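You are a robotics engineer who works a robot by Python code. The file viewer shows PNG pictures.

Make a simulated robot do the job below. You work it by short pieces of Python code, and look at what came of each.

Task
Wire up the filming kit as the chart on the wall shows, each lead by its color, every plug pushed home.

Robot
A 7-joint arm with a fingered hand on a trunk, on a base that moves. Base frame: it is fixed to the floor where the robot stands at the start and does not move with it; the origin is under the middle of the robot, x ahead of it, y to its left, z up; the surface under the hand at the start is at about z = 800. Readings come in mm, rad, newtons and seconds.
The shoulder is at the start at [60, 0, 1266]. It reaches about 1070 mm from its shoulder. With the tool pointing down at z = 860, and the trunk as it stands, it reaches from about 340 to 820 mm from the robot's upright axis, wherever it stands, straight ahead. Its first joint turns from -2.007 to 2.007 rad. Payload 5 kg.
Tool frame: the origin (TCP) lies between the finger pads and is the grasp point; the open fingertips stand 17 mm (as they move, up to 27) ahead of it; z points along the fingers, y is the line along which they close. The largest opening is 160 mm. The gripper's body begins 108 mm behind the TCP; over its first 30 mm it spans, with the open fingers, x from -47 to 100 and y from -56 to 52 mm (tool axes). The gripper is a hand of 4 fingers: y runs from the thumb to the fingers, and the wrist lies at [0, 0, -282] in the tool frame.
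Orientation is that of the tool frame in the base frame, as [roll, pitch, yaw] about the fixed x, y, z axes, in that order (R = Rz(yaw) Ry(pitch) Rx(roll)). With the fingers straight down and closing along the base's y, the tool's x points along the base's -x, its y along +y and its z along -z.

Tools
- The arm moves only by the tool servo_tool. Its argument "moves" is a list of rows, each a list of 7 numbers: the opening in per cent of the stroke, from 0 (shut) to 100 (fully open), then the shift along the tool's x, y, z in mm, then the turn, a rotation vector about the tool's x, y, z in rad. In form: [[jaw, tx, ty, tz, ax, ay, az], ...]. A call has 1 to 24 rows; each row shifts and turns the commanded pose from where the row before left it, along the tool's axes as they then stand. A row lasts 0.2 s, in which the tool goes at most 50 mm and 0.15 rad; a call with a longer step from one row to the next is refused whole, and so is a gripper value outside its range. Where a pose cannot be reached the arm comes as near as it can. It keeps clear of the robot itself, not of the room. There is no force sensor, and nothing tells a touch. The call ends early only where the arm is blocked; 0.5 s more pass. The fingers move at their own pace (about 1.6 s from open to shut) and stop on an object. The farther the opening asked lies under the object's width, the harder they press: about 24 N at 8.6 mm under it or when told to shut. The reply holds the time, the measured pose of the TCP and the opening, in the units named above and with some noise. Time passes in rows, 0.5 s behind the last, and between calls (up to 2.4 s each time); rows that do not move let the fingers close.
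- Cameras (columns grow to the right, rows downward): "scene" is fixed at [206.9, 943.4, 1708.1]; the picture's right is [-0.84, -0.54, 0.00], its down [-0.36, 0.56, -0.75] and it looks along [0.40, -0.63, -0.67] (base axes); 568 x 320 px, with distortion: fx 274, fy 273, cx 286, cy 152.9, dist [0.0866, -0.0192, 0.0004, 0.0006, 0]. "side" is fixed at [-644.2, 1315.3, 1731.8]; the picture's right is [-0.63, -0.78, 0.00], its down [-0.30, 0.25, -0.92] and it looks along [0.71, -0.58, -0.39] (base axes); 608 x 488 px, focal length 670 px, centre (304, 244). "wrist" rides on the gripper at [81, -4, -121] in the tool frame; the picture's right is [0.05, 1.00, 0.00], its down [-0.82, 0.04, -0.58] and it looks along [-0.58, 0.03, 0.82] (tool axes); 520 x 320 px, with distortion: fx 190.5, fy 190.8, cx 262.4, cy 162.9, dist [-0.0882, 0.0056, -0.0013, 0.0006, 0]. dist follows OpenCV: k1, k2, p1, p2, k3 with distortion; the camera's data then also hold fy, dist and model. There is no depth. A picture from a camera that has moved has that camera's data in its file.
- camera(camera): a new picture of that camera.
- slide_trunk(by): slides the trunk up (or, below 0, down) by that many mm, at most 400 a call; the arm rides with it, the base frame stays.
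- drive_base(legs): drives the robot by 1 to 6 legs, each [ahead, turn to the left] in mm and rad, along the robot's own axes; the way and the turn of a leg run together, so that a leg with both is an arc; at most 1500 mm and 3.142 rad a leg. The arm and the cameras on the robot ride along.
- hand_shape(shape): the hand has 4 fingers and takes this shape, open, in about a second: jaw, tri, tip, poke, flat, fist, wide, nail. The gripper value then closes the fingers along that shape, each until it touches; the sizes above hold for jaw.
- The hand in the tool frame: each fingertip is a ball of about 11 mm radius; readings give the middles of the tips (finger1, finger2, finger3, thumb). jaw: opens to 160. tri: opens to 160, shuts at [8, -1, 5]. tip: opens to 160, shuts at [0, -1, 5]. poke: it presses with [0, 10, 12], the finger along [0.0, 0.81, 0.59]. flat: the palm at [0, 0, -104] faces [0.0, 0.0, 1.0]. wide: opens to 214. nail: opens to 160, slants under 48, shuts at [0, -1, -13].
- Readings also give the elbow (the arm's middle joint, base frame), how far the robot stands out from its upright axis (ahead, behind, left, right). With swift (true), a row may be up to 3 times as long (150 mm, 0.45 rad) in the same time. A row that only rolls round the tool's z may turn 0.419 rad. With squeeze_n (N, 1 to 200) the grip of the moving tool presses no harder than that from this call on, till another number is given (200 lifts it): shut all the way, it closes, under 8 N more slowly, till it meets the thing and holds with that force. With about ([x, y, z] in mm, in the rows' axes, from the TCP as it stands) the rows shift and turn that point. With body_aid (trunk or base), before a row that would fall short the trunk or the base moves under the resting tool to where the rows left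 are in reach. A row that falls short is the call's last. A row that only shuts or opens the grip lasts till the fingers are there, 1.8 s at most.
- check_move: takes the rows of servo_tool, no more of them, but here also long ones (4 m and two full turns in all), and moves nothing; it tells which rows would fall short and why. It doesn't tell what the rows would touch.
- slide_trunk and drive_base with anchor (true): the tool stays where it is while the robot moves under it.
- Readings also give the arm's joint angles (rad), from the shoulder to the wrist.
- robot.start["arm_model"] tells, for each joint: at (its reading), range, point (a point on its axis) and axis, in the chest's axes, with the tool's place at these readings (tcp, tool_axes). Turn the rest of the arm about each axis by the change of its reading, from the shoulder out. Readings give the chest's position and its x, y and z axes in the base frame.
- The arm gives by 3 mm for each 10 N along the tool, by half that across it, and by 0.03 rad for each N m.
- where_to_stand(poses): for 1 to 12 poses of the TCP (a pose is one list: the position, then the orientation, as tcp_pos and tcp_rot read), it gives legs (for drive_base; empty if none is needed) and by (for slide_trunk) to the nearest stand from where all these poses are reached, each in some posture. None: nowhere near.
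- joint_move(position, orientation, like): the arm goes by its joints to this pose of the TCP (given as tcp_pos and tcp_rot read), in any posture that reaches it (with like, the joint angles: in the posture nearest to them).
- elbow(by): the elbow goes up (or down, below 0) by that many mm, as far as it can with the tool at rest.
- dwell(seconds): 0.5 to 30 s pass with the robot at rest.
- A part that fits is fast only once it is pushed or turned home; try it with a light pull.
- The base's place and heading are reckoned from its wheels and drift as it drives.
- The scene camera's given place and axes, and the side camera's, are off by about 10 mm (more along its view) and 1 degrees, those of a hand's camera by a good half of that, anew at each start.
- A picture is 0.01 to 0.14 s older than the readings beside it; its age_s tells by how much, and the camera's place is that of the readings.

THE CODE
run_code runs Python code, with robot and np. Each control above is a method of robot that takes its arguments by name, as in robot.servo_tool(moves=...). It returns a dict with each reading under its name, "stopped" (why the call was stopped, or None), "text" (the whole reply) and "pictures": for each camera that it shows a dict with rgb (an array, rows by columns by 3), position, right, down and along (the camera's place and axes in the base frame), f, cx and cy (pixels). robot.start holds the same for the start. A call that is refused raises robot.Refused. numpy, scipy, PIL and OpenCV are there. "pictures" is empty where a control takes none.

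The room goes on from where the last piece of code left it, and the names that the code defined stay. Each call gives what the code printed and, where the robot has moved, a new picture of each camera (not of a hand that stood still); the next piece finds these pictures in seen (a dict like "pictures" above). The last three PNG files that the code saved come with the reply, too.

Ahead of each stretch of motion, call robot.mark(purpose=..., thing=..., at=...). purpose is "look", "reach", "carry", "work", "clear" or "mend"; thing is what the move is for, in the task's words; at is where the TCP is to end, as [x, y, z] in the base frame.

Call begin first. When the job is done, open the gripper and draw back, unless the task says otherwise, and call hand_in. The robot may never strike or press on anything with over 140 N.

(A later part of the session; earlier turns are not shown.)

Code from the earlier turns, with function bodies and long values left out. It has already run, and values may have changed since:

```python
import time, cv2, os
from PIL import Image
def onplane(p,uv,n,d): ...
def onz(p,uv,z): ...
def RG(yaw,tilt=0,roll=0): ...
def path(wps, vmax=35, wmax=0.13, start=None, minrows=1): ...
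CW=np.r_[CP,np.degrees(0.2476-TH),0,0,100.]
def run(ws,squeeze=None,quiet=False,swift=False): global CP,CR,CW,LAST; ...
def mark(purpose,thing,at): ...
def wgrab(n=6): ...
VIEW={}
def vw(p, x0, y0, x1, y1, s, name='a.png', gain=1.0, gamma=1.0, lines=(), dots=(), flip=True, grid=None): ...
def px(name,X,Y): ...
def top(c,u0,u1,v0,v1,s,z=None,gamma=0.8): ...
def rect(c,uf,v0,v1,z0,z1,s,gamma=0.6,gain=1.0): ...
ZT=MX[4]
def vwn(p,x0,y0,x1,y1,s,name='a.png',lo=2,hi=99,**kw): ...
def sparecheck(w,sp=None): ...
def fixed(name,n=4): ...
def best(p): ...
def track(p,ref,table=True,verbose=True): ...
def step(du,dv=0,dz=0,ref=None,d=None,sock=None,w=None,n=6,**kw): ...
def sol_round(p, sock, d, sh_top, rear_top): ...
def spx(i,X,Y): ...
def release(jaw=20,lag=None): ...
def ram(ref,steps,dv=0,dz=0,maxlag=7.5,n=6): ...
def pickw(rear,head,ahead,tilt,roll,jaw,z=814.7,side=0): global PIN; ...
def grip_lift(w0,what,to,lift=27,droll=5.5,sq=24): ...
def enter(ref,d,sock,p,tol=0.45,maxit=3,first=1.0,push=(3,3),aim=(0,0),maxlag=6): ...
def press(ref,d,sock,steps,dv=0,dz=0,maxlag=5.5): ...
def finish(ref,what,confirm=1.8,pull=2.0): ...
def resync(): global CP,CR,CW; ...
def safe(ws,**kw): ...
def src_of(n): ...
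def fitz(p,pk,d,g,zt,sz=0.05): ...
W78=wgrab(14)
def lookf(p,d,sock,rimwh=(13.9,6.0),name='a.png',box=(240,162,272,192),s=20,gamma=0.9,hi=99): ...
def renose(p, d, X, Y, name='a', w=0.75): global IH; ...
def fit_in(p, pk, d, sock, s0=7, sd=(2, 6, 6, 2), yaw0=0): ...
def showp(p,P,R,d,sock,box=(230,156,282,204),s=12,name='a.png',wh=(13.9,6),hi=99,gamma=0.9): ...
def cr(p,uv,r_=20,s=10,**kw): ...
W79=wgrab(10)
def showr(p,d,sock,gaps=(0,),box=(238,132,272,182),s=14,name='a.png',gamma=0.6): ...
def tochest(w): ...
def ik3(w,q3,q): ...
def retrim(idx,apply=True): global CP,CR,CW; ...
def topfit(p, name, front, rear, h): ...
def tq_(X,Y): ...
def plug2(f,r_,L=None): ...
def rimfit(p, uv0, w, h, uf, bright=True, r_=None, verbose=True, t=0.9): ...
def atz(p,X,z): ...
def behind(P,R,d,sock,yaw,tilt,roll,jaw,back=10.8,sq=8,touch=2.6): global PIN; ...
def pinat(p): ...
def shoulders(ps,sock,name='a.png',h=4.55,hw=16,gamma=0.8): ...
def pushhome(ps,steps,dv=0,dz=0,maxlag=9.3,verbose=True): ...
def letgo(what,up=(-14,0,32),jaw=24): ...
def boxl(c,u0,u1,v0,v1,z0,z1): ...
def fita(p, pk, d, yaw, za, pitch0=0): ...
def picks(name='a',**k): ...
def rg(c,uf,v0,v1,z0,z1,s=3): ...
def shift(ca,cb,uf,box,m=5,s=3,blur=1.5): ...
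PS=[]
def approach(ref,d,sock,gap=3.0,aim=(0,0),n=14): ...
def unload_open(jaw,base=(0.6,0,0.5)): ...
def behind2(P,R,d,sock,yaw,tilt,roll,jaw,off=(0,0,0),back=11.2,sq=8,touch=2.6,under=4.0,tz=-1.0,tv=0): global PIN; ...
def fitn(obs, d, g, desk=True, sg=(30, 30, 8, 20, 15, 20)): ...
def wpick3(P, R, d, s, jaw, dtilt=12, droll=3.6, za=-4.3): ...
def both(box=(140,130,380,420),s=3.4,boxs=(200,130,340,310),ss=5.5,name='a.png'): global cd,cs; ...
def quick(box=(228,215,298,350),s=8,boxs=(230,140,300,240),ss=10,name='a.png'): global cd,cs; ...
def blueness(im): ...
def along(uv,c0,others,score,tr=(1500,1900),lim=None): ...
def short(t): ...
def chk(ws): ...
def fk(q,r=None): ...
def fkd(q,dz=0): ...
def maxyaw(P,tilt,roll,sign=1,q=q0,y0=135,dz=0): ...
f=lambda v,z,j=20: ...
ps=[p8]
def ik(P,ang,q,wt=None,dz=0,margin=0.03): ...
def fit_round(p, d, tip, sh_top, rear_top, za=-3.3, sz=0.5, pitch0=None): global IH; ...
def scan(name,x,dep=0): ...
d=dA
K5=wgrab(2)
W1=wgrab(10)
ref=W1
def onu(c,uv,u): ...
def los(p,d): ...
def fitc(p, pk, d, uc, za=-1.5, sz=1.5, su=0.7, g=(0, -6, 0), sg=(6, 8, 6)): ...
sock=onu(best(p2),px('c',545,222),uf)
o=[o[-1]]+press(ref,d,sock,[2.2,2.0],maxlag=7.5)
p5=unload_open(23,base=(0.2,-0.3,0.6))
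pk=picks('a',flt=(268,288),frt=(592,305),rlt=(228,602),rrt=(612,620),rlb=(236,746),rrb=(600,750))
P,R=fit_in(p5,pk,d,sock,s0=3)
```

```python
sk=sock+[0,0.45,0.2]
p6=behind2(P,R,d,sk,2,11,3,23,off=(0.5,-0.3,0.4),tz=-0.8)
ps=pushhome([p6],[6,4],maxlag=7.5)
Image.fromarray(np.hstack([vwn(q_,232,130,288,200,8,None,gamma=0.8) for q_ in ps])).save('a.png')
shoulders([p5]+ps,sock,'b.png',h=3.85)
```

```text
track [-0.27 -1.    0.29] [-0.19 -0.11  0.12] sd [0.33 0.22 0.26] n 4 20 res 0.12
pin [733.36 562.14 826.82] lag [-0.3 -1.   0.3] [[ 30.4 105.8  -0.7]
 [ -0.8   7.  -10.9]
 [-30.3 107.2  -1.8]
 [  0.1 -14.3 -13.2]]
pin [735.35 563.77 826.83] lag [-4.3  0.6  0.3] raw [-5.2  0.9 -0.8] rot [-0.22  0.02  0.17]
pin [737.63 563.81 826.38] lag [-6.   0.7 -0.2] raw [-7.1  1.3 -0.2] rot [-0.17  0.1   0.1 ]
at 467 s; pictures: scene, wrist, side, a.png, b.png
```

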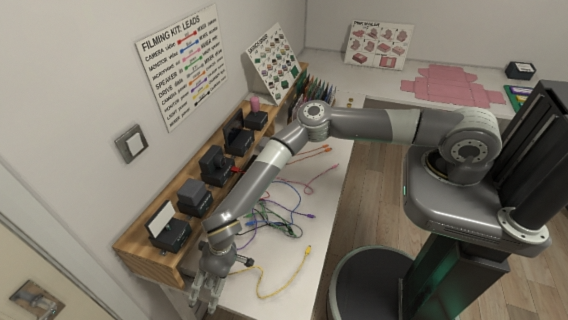

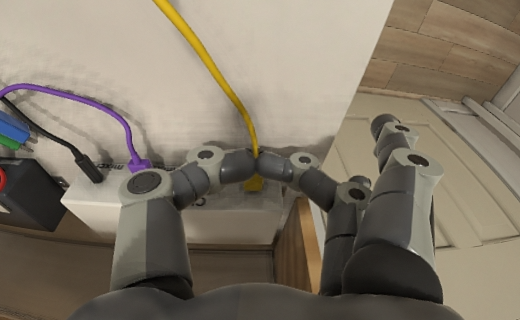

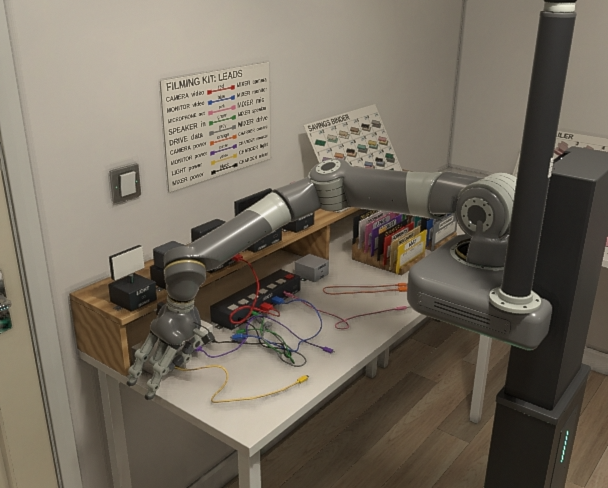

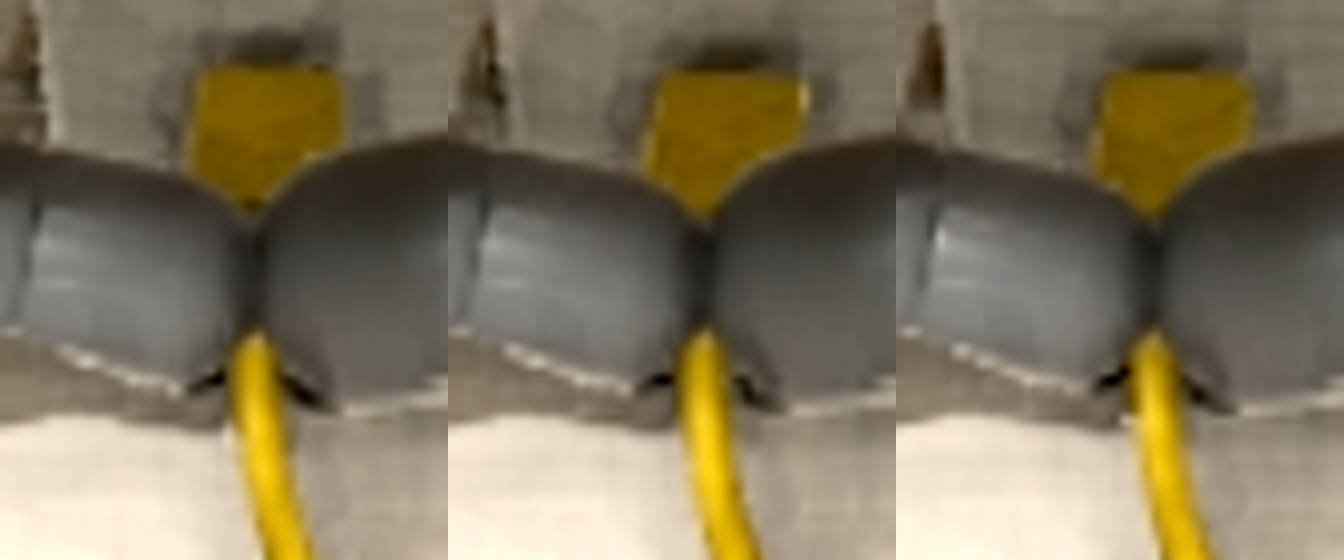

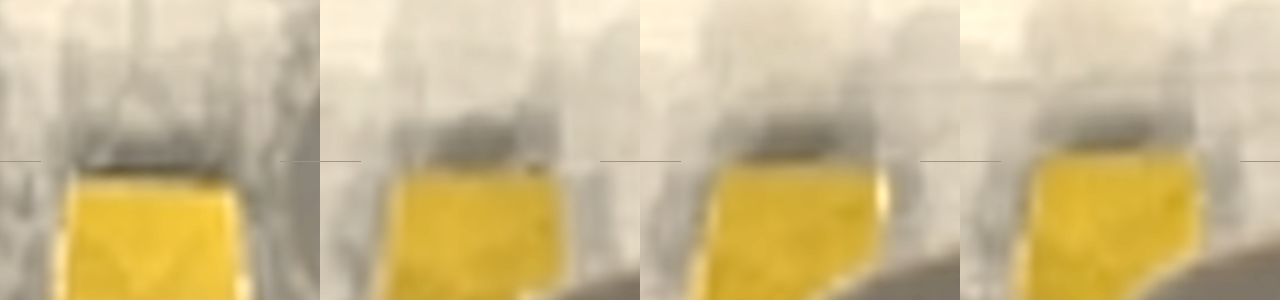

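```python
ps=pushhome(ps,[3,2],dv=-0.5,maxlag=8.6)
shoulders(ps,sock,'b.png',h=3.85)
Image.fromarray(np.hstack([vwn(q_,232,130,288,200,7,None,gamma=0.8) for q_ in ps[-3:]])).save('a.png')
```

```text
pin [739.09 562.29 825.54] lag [-7.6 -0.3 -1. ] raw [-10.2   2.   -0.4] rot [-0.2   0.24  0.08]
pin [739.02 565.01 827.22] lag [-9.6  2.4  0.7] raw [-11.7   1.9  -0.5] rot [-0.13  0.36 -0.12]
at 468 s; pictures: scene, wrist, side, b.png, a.png
```

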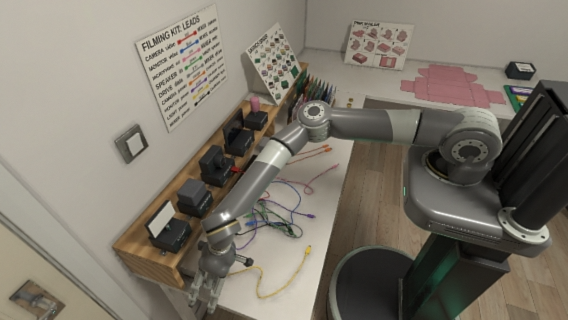

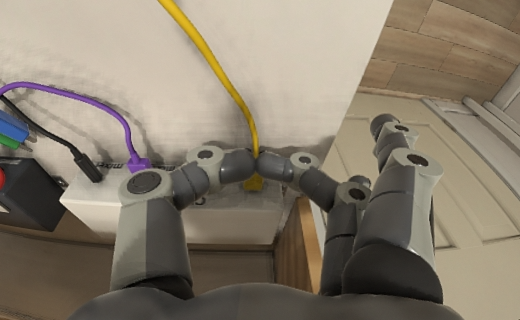

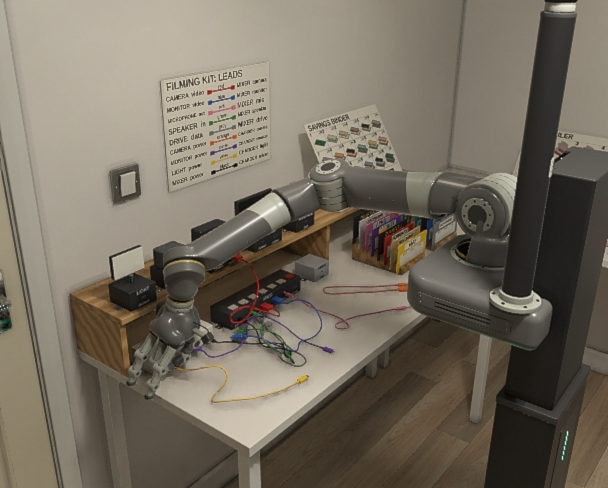

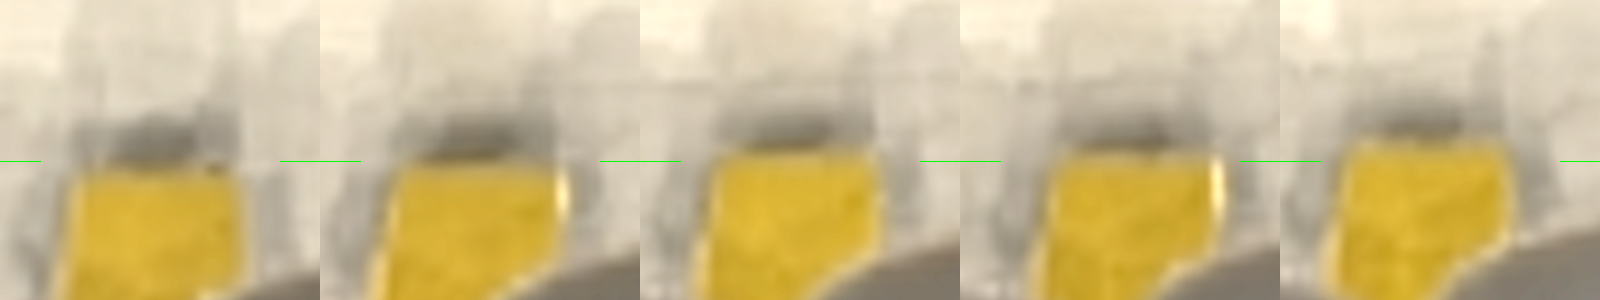

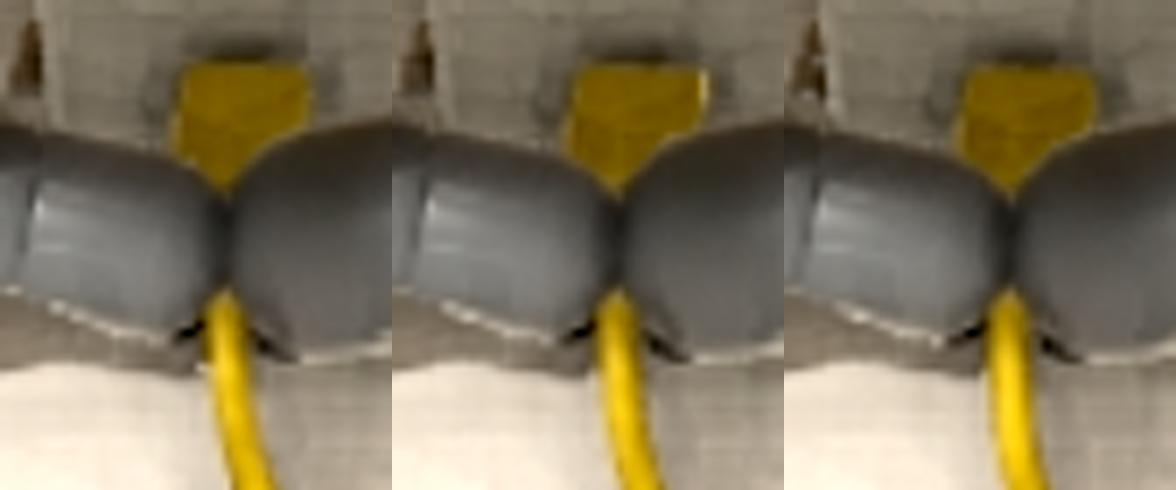

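```python
PS[-1]['TP']=PS[-1]['CP']+np.array([-10.2,1.0,0])
wup=letgo('yellow plug',up=(-10,0,34),jaw=24)
p7=wgrab(14); track(p7,ref); PS.append(p7)
vwn(p7,234,140,284,200,14,'a.png',gamma=0.8); print(p7['TP'],p7['tcp'],CW)
vw(p7,100,110,320,230,6,'b.png',gamma=0.8)
```

```text
track [ 0.53 -0.22  1.61] [-0.16 -0.2  -0.02] sd [0.42 0.24 0.34] n 4 18 res 0.12
[736.904 565.934 824.449] [736.599 564.538 823.7  ] [736.37  566.15  822.838   2.     11.      3.     15.   ]
at 469 s; pictures: scene, wrist, side, a.png, b.png
```

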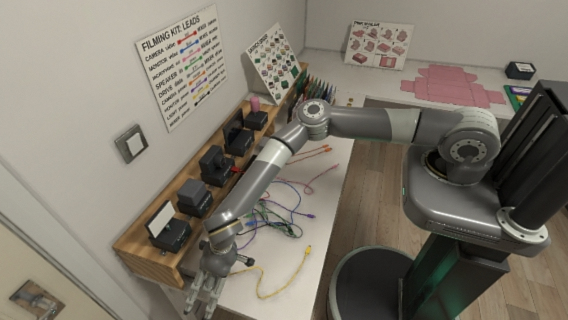

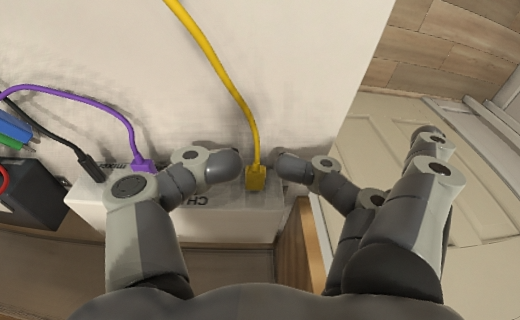

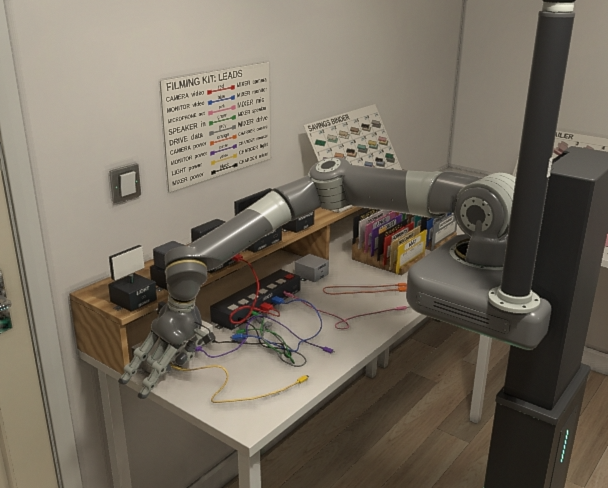

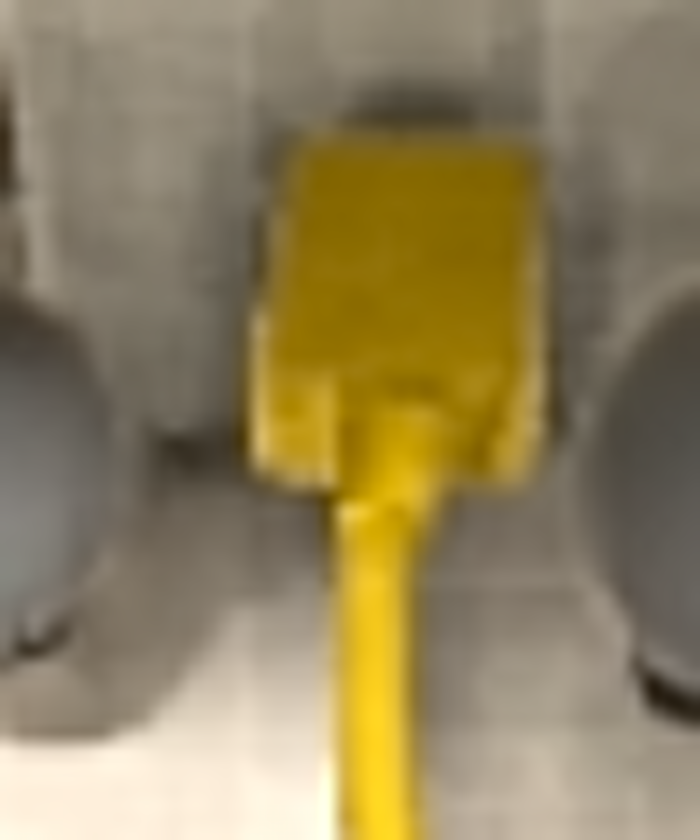

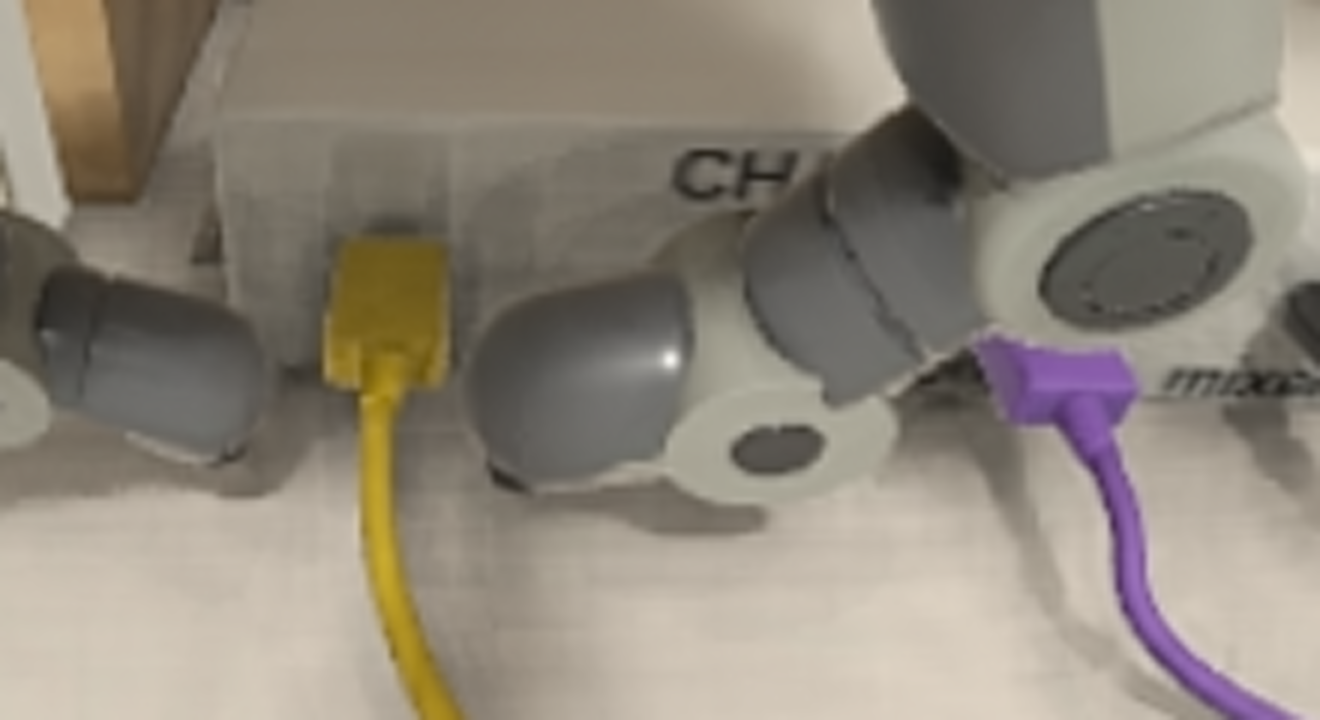

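```python
c=best(p7)
a=rect(c,772.8-26.2,445,590,812,842,10,gamma=0.9)
for z in (823.5,831.2):
    y_=int((842-z)*10)
    for x0 in range(0,a.shape[1],50): cv2.line(a,(x0,y_),(x0+8,y_),(0,255,0),1)
out=[a]
for q_,u0 in ((p7,772.8),(W1,772.8),(W79,773.7),(W78,773.7)):
    b=rect(best(q_),u0,445,590,820,858,10,gamma=0.9)
    out.append(b)
Image.fromarray(np.vstack(out)).save('a.png')
```

```text
at 469 s; pictures: a.png
```

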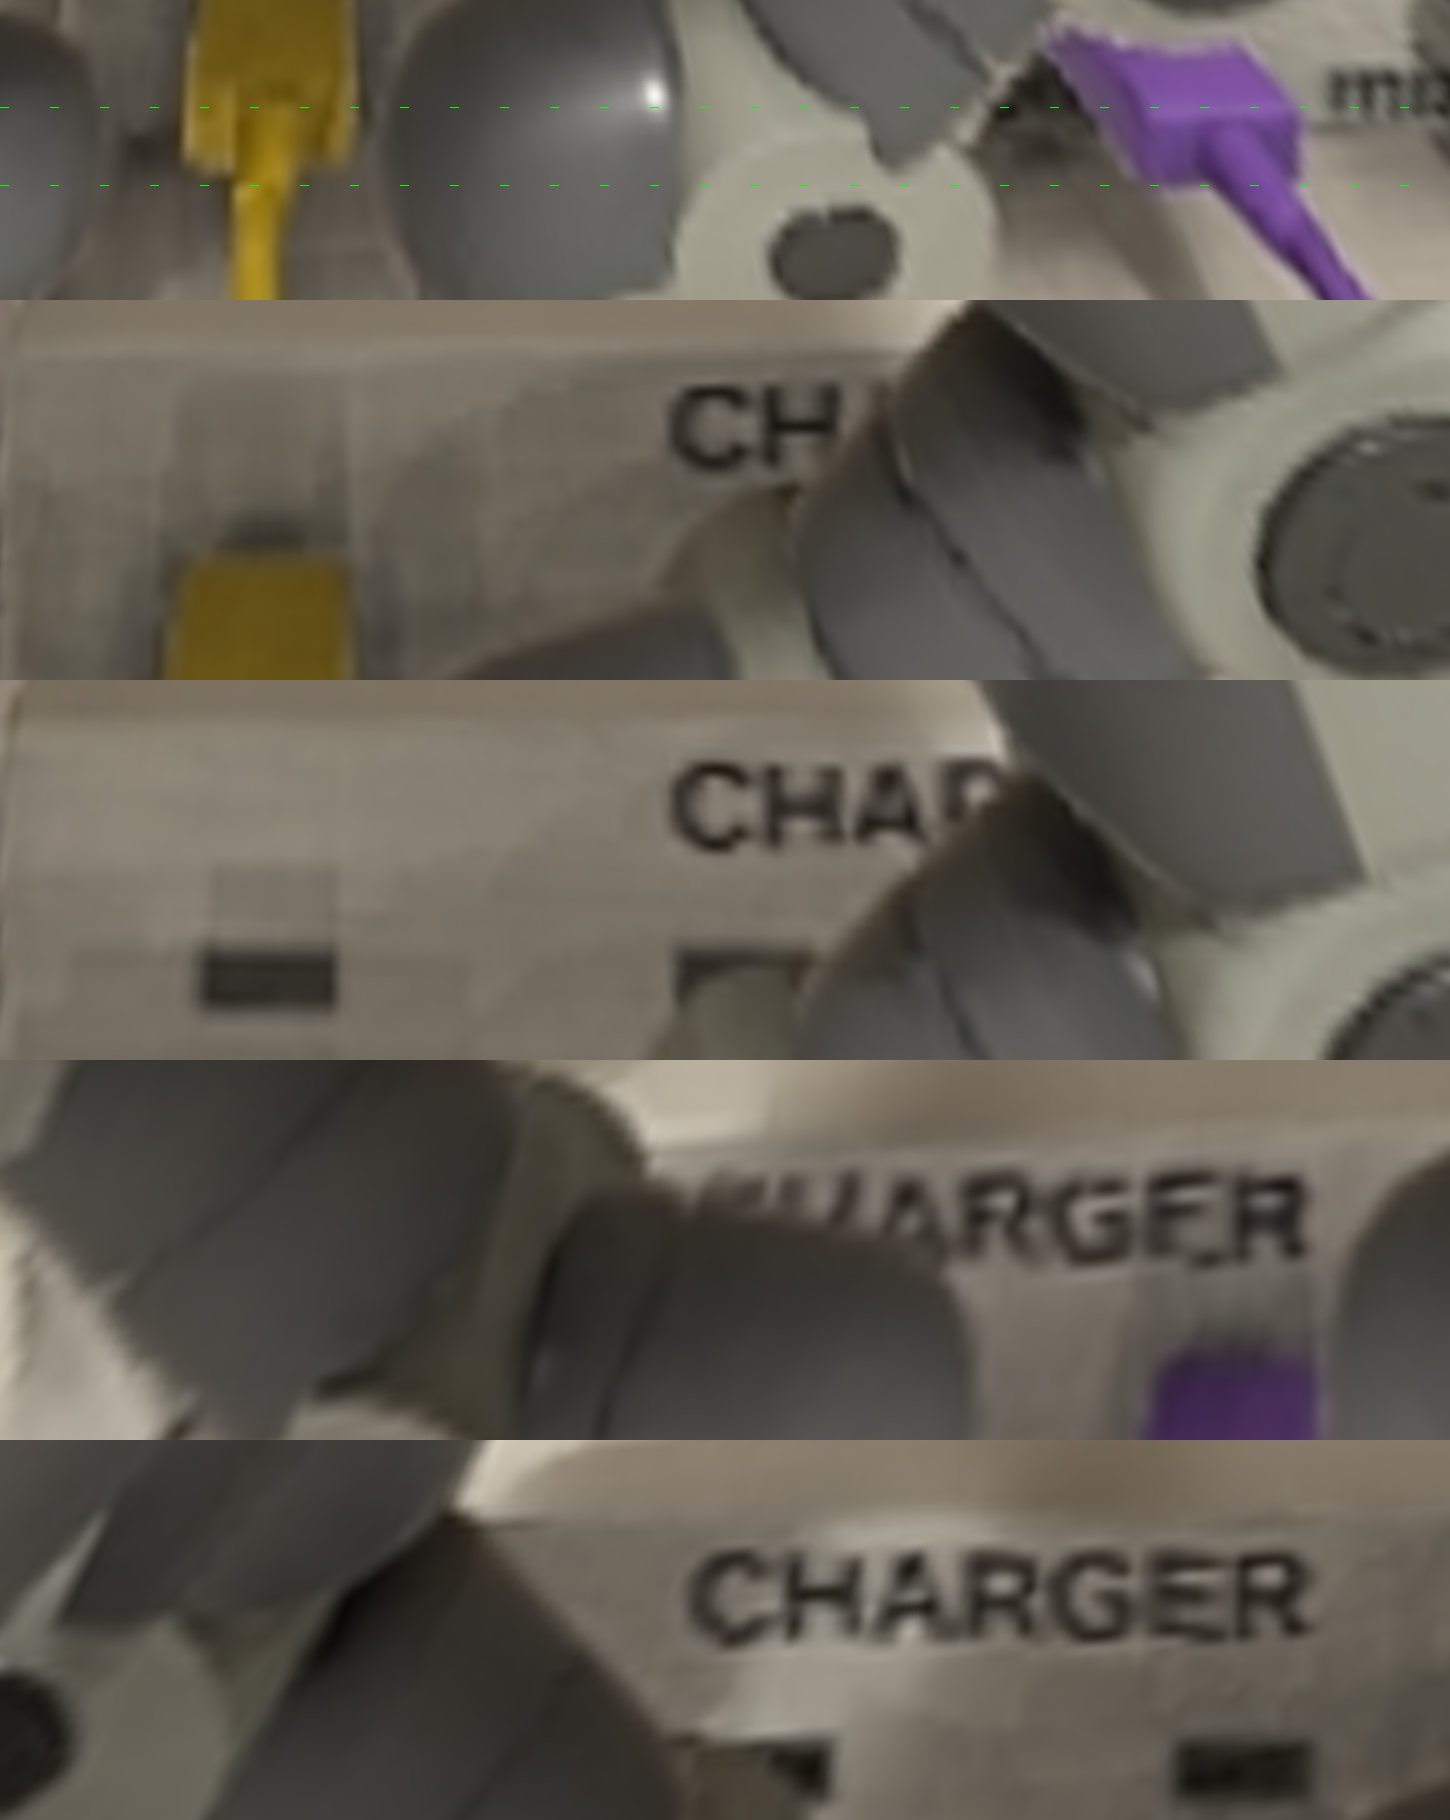

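```python
cs=fixed('scene',10); cd=fixed('side',10)
a=top(cs,440,800,-340,60,2.6); b=top(cd,440,800,-340,60,2.6)
Image.fromarray(np.hstack([a,b])).save('a.png')
Image.fromarray(top(best(K5),440,800,-340,60,2.6)).save('b.png')
vw(cd,300,180,460,320,8,'c.png',flip=False,gamma=0.8)
```

```text
at 469 s; pictures: b.png, c.png
```

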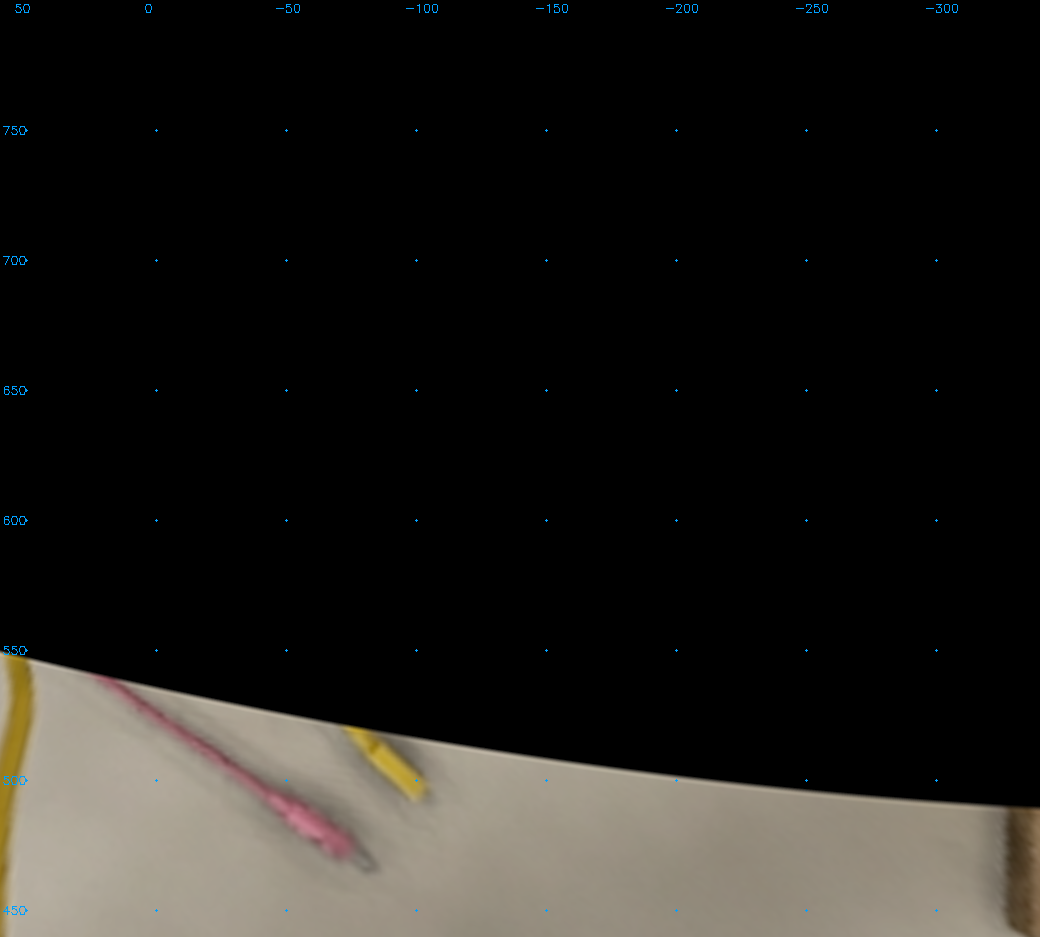

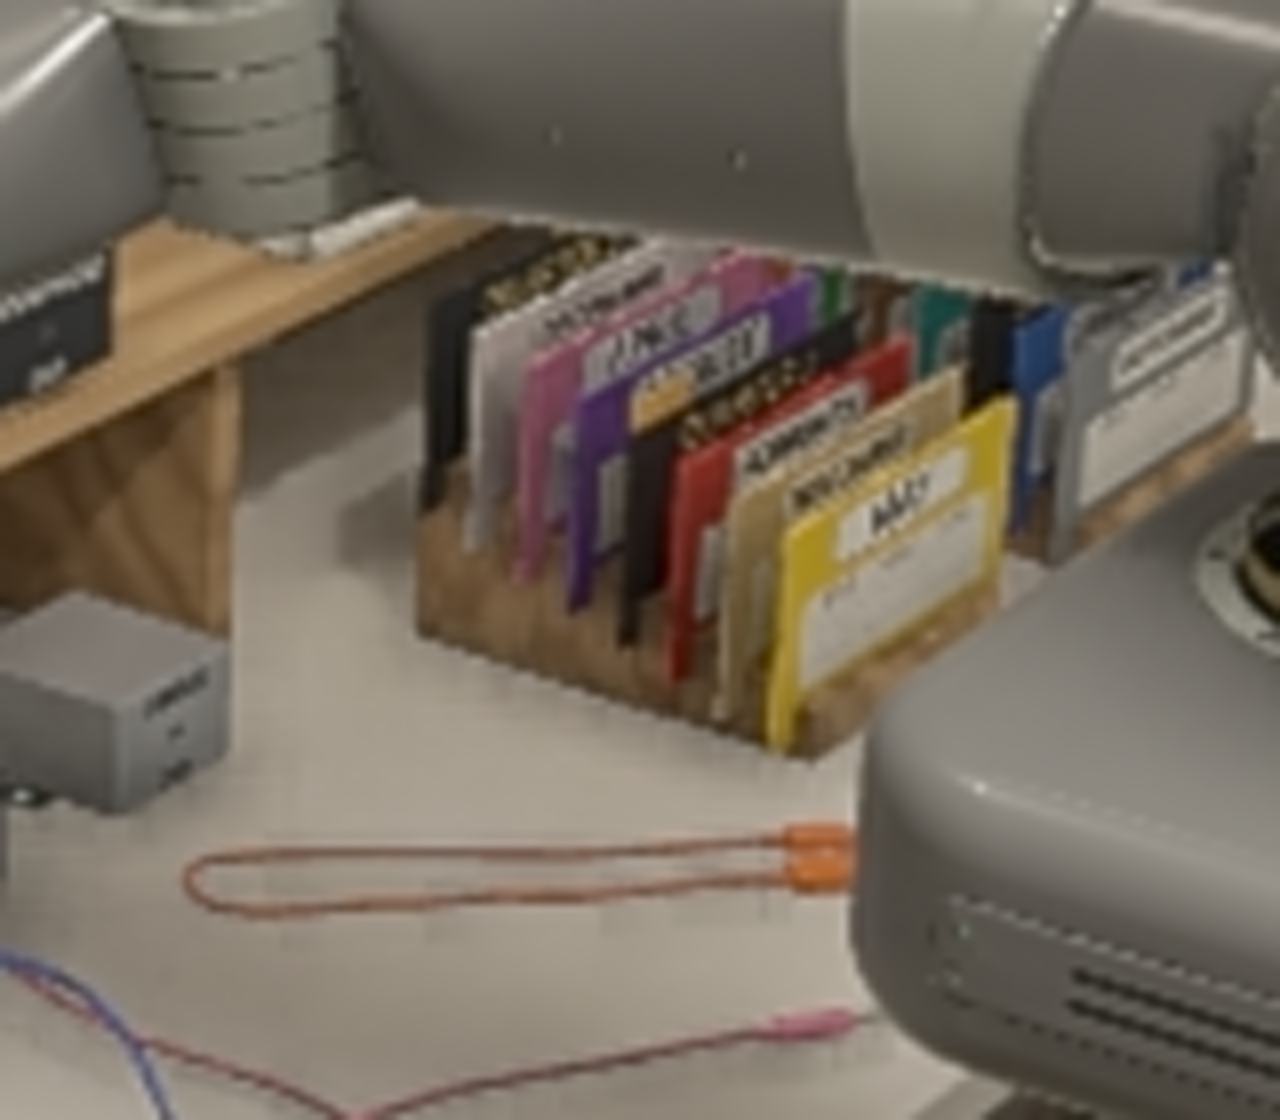

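```python
Image.fromarray(np.hstack([a,b])[:, :]).resize((1700,int(1700*a.shape[0]/(2*a.shape[1])))).save('a.png')
vw(cd,300,180,460,320,8,None,flip=False); VIEW['c']=(300,180,8,1280,1120,False)
for XY in [(810,757),(418,632),(1000,610)]: print(onz(cd,px('c',*XY),ZT))
# top of the first folder's near edge, assuming v of the box side
for XY in [(790,522),(430,295)]: print(onplane(cd,px('c',*XY),[0,1,0],-256))
```

```text
[ 593.657 -257.775  802.42 ]
[ 779.124 -257.097  802.42 ]
[ 602.864 -430.331  802.42 ]
[ 609.487 -256.     899.64 ]
[ 780.134 -256.     951.673]
at 469 s; pictures: a.png
```

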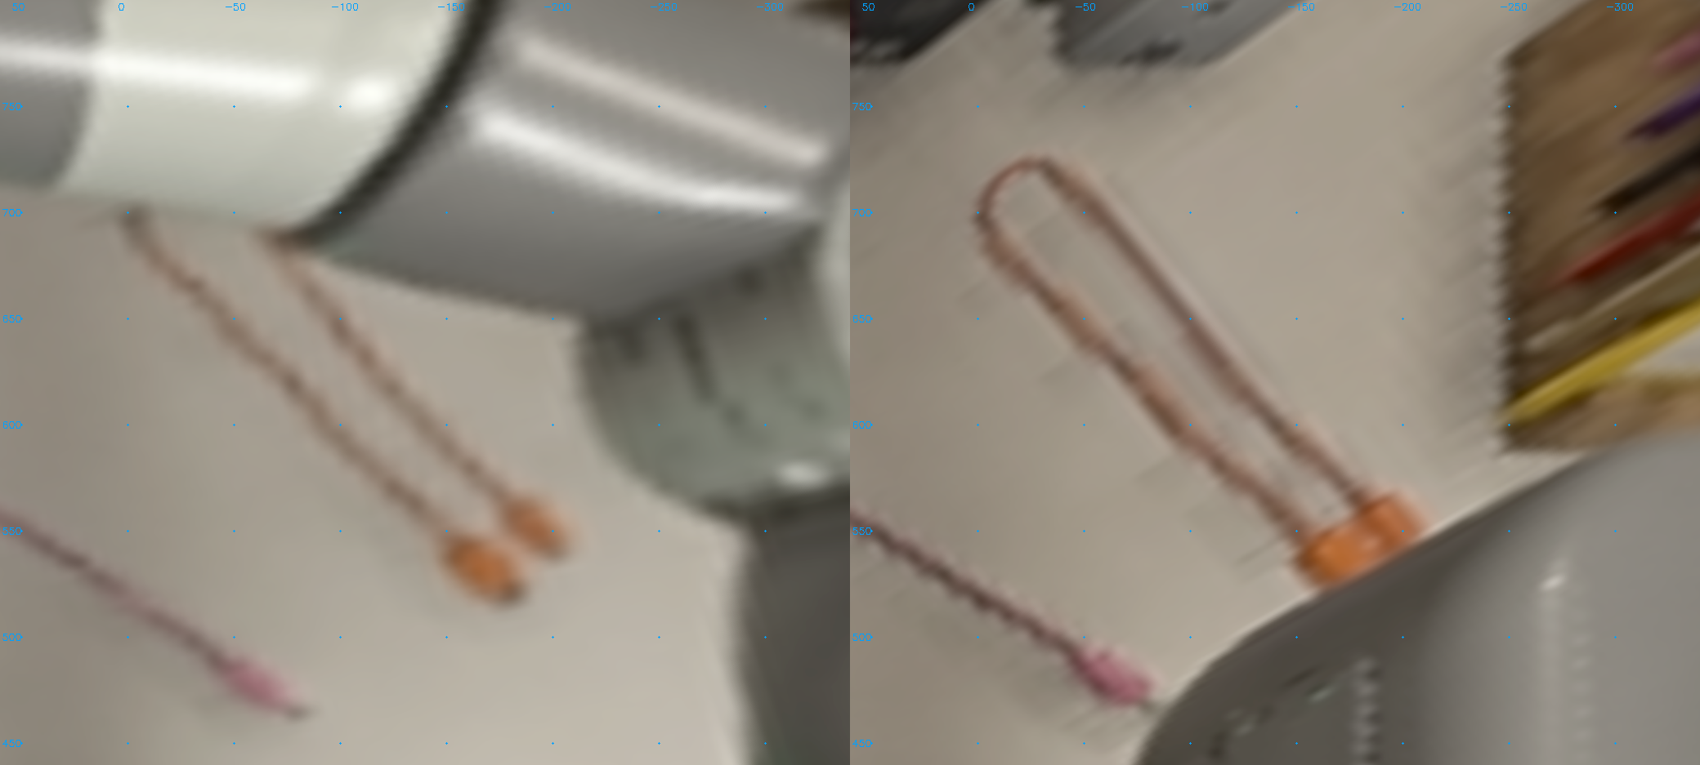

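```python
j=26/1.6
wa=np.r_[CW[:3]+[-12,0,32],CW[3],11,3,j]
wb=np.r_[655,520,915,-8,11,4,j]; wc=np.r_[565,330,945,-40,11,4,j]; wd=np.r_[545,20,925,-88,11,4,j]
hov=np.r_[545,-140,866,-108,10,4.5,j]
ws=path([wa,wb,wc,wd,hov],vmax=46,wmax=0.14); print(len(ws),short(chk(ws)))
print(np.array(ws)[:5].round(0))
mark('reach','orange lead, big plug',[536,-160,804])
r=safe(ws,quiet=True); print(r['stopped'],r['joint angles'],r['elbow'])
K1=wgrab(8); c=best(K1); print(K1['tcp']-K1['CP'])
Image.fromarray(top(c,480,680,-290,-80,5,z=ZT+5)).save('a.png')
vw(K1,0,0,520,320,2.5,'b.png',gamma=0.8)
```

```text
20 ok
[[730. 566. 844.   2.  11.   3.  16.]
 [705. 559. 879.   0.  11.   3.  16.]
 [675. 538. 903.  -4.  11.   4.  16.]
 [646. 509. 919. -10.  11.   4.  16.]
 [621. 474. 929. -16.  11.   4.  16.]]
None [1.583, 1.447, 1.19, 1.946, -2.206, 1.454, 0.33] [222.0, -131.0, 1294.5]
[ 0.447 -2.194 -0.9  ]
at 473 s; pictures: scene, wrist, side, a.png, b.png
```

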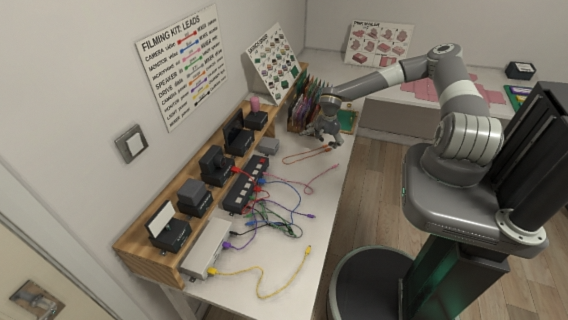

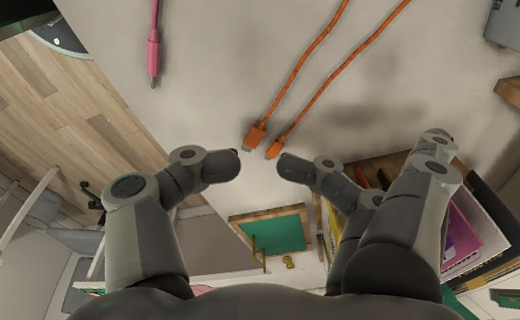

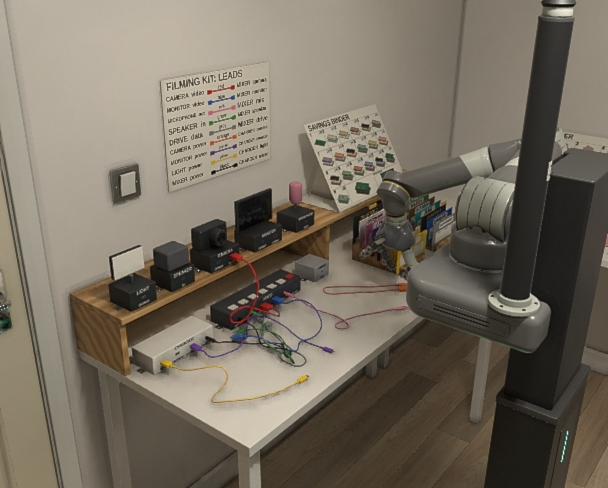

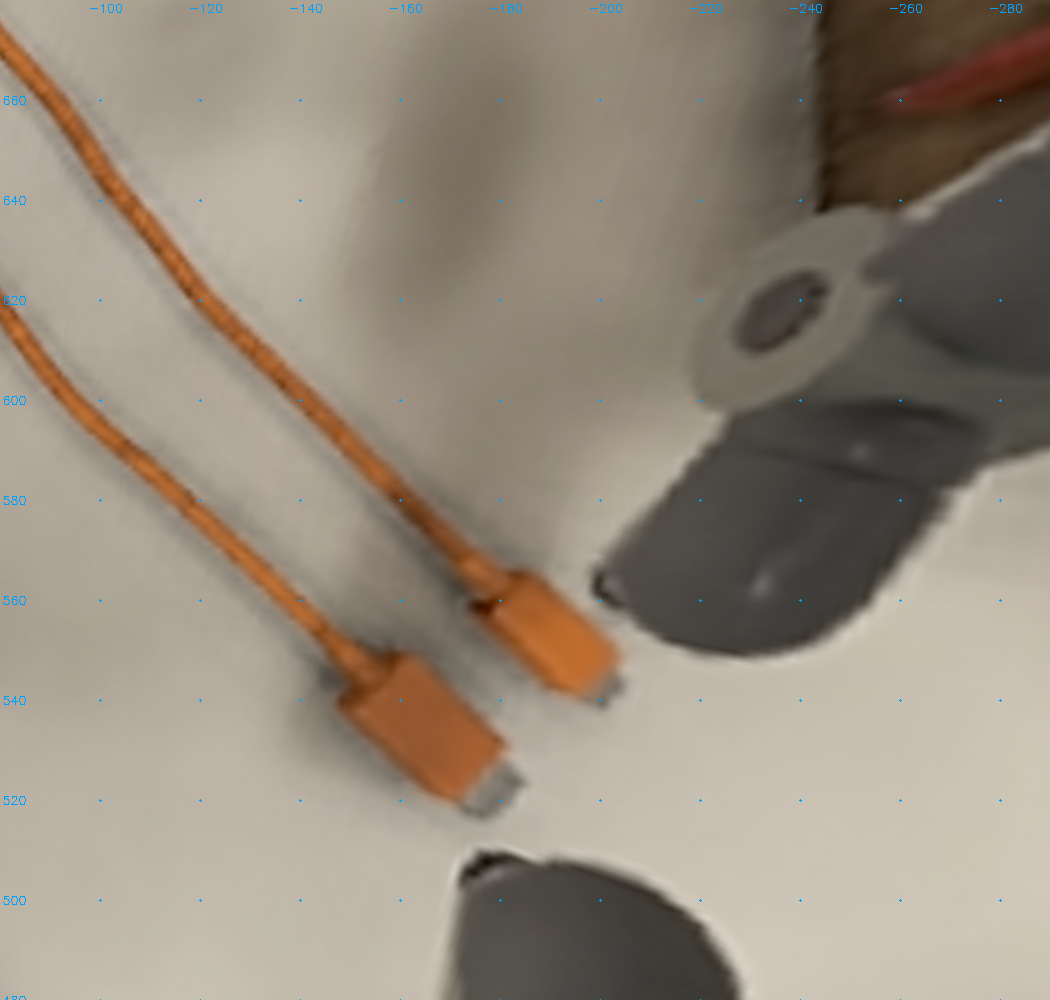

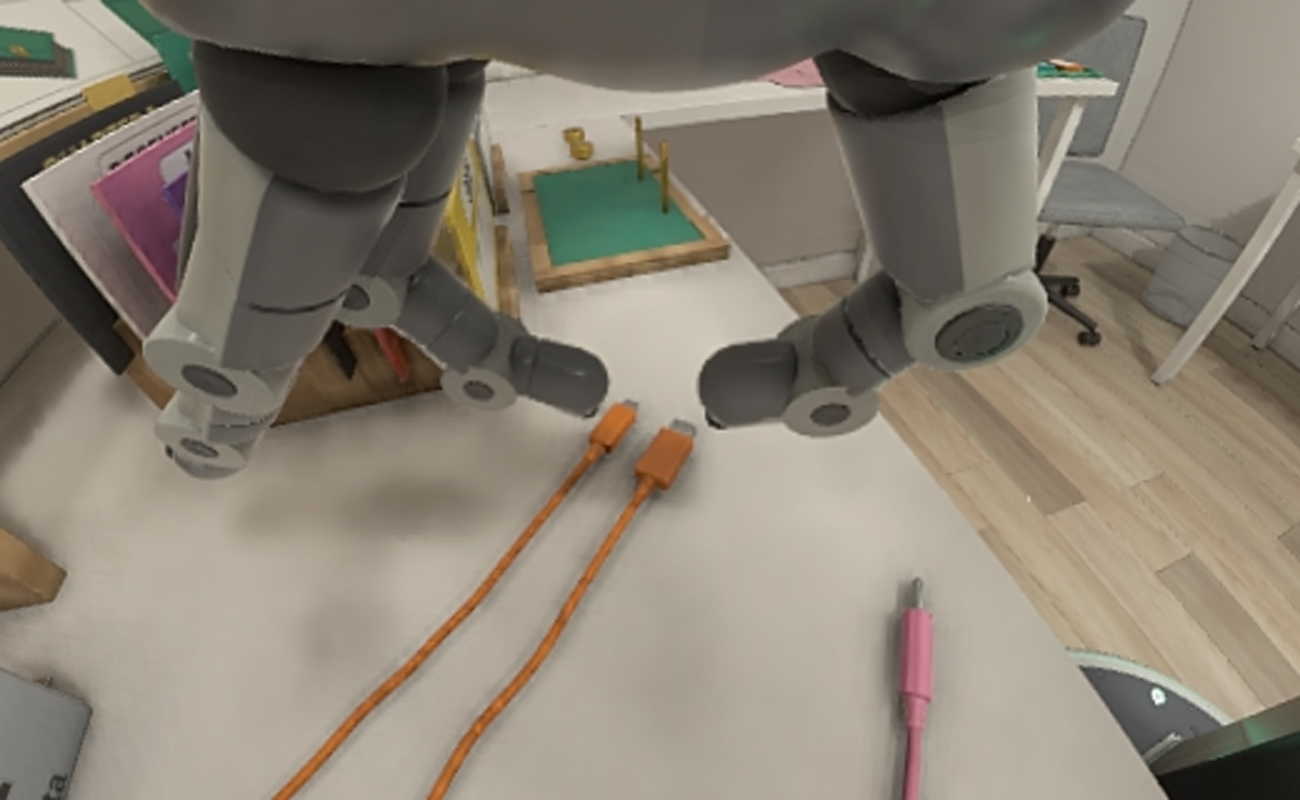

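```python
vwn(K1,232,112,290,164,18,'a.png',gamma=0.9)
```

```text
at 473 s; pictures: a.png
```

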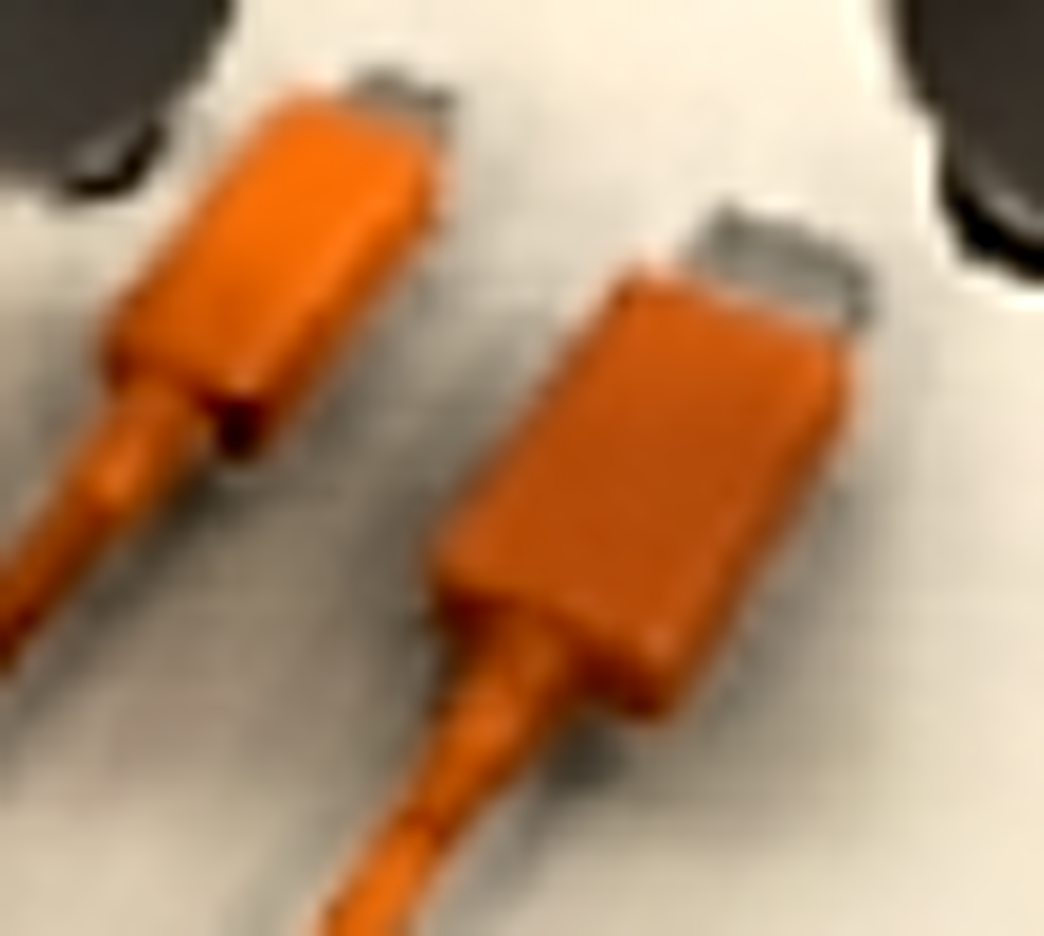

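```python
pk=picks('a',flt=(628,262),frt=(862,330),rlt=(428,558),rrt=(672,642),rlb=(440,635),rrb=(662,725),tlt=(722,205),trt=(880,268))
P,R=fitn([(best(K1),pk,0.35)],d,np.array([525,-175,806.3,-131,0,0]),sg=(30,30,8,20,3,5))
pin=P-R[:,0]*(d[0]-8); print(pin)
H=RG(-110,10,4.5); wpk=np.r_[pin-H@[0,-2.0,-3.9],-110,10,4.5,25/1.6]; print(wpk.round(1), sparecheck(wpk))
w1=wpk+[0,0,14,0,0,0,0]; w1[:3]-=0.5*(K1['tcp']-K1['CP'])
r=run(path([w1],vmax=18),quiet=True)
K2=wgrab(8); c2=track(K2,K1); print(K2['tcp']-K2['CP'])
showp(K2,P,R,d,sock,box=(228,115,292,175),s=11,gamma=1)
vw(K2,0,0,520,320,2.5,'b.png',gamma=0.8)
```

```text
shoulder [ 525.3 -173.8  807.2] ang [-134.5    0.9   -3.2] rear [ 543.7 -155.1  806.8] cost 6.4
[ 538.069 -160.814  806.92 ]
[ 540.  -162.2  803.2 -110.    10.     4.5   15.6] [array([ 646.2, -229.7,  832.6]), array([ 667.6, -174.5,  822.3])]
track [ 1.31 -0.18 -0.5 ] [0.09 0.11 0.17] sd [0.59 0.24 0.76] n 0 6 res nan
[ 1.447  0.01  -0.298]
at 475 s; pictures: scene, wrist, side, a.png, b.png
```

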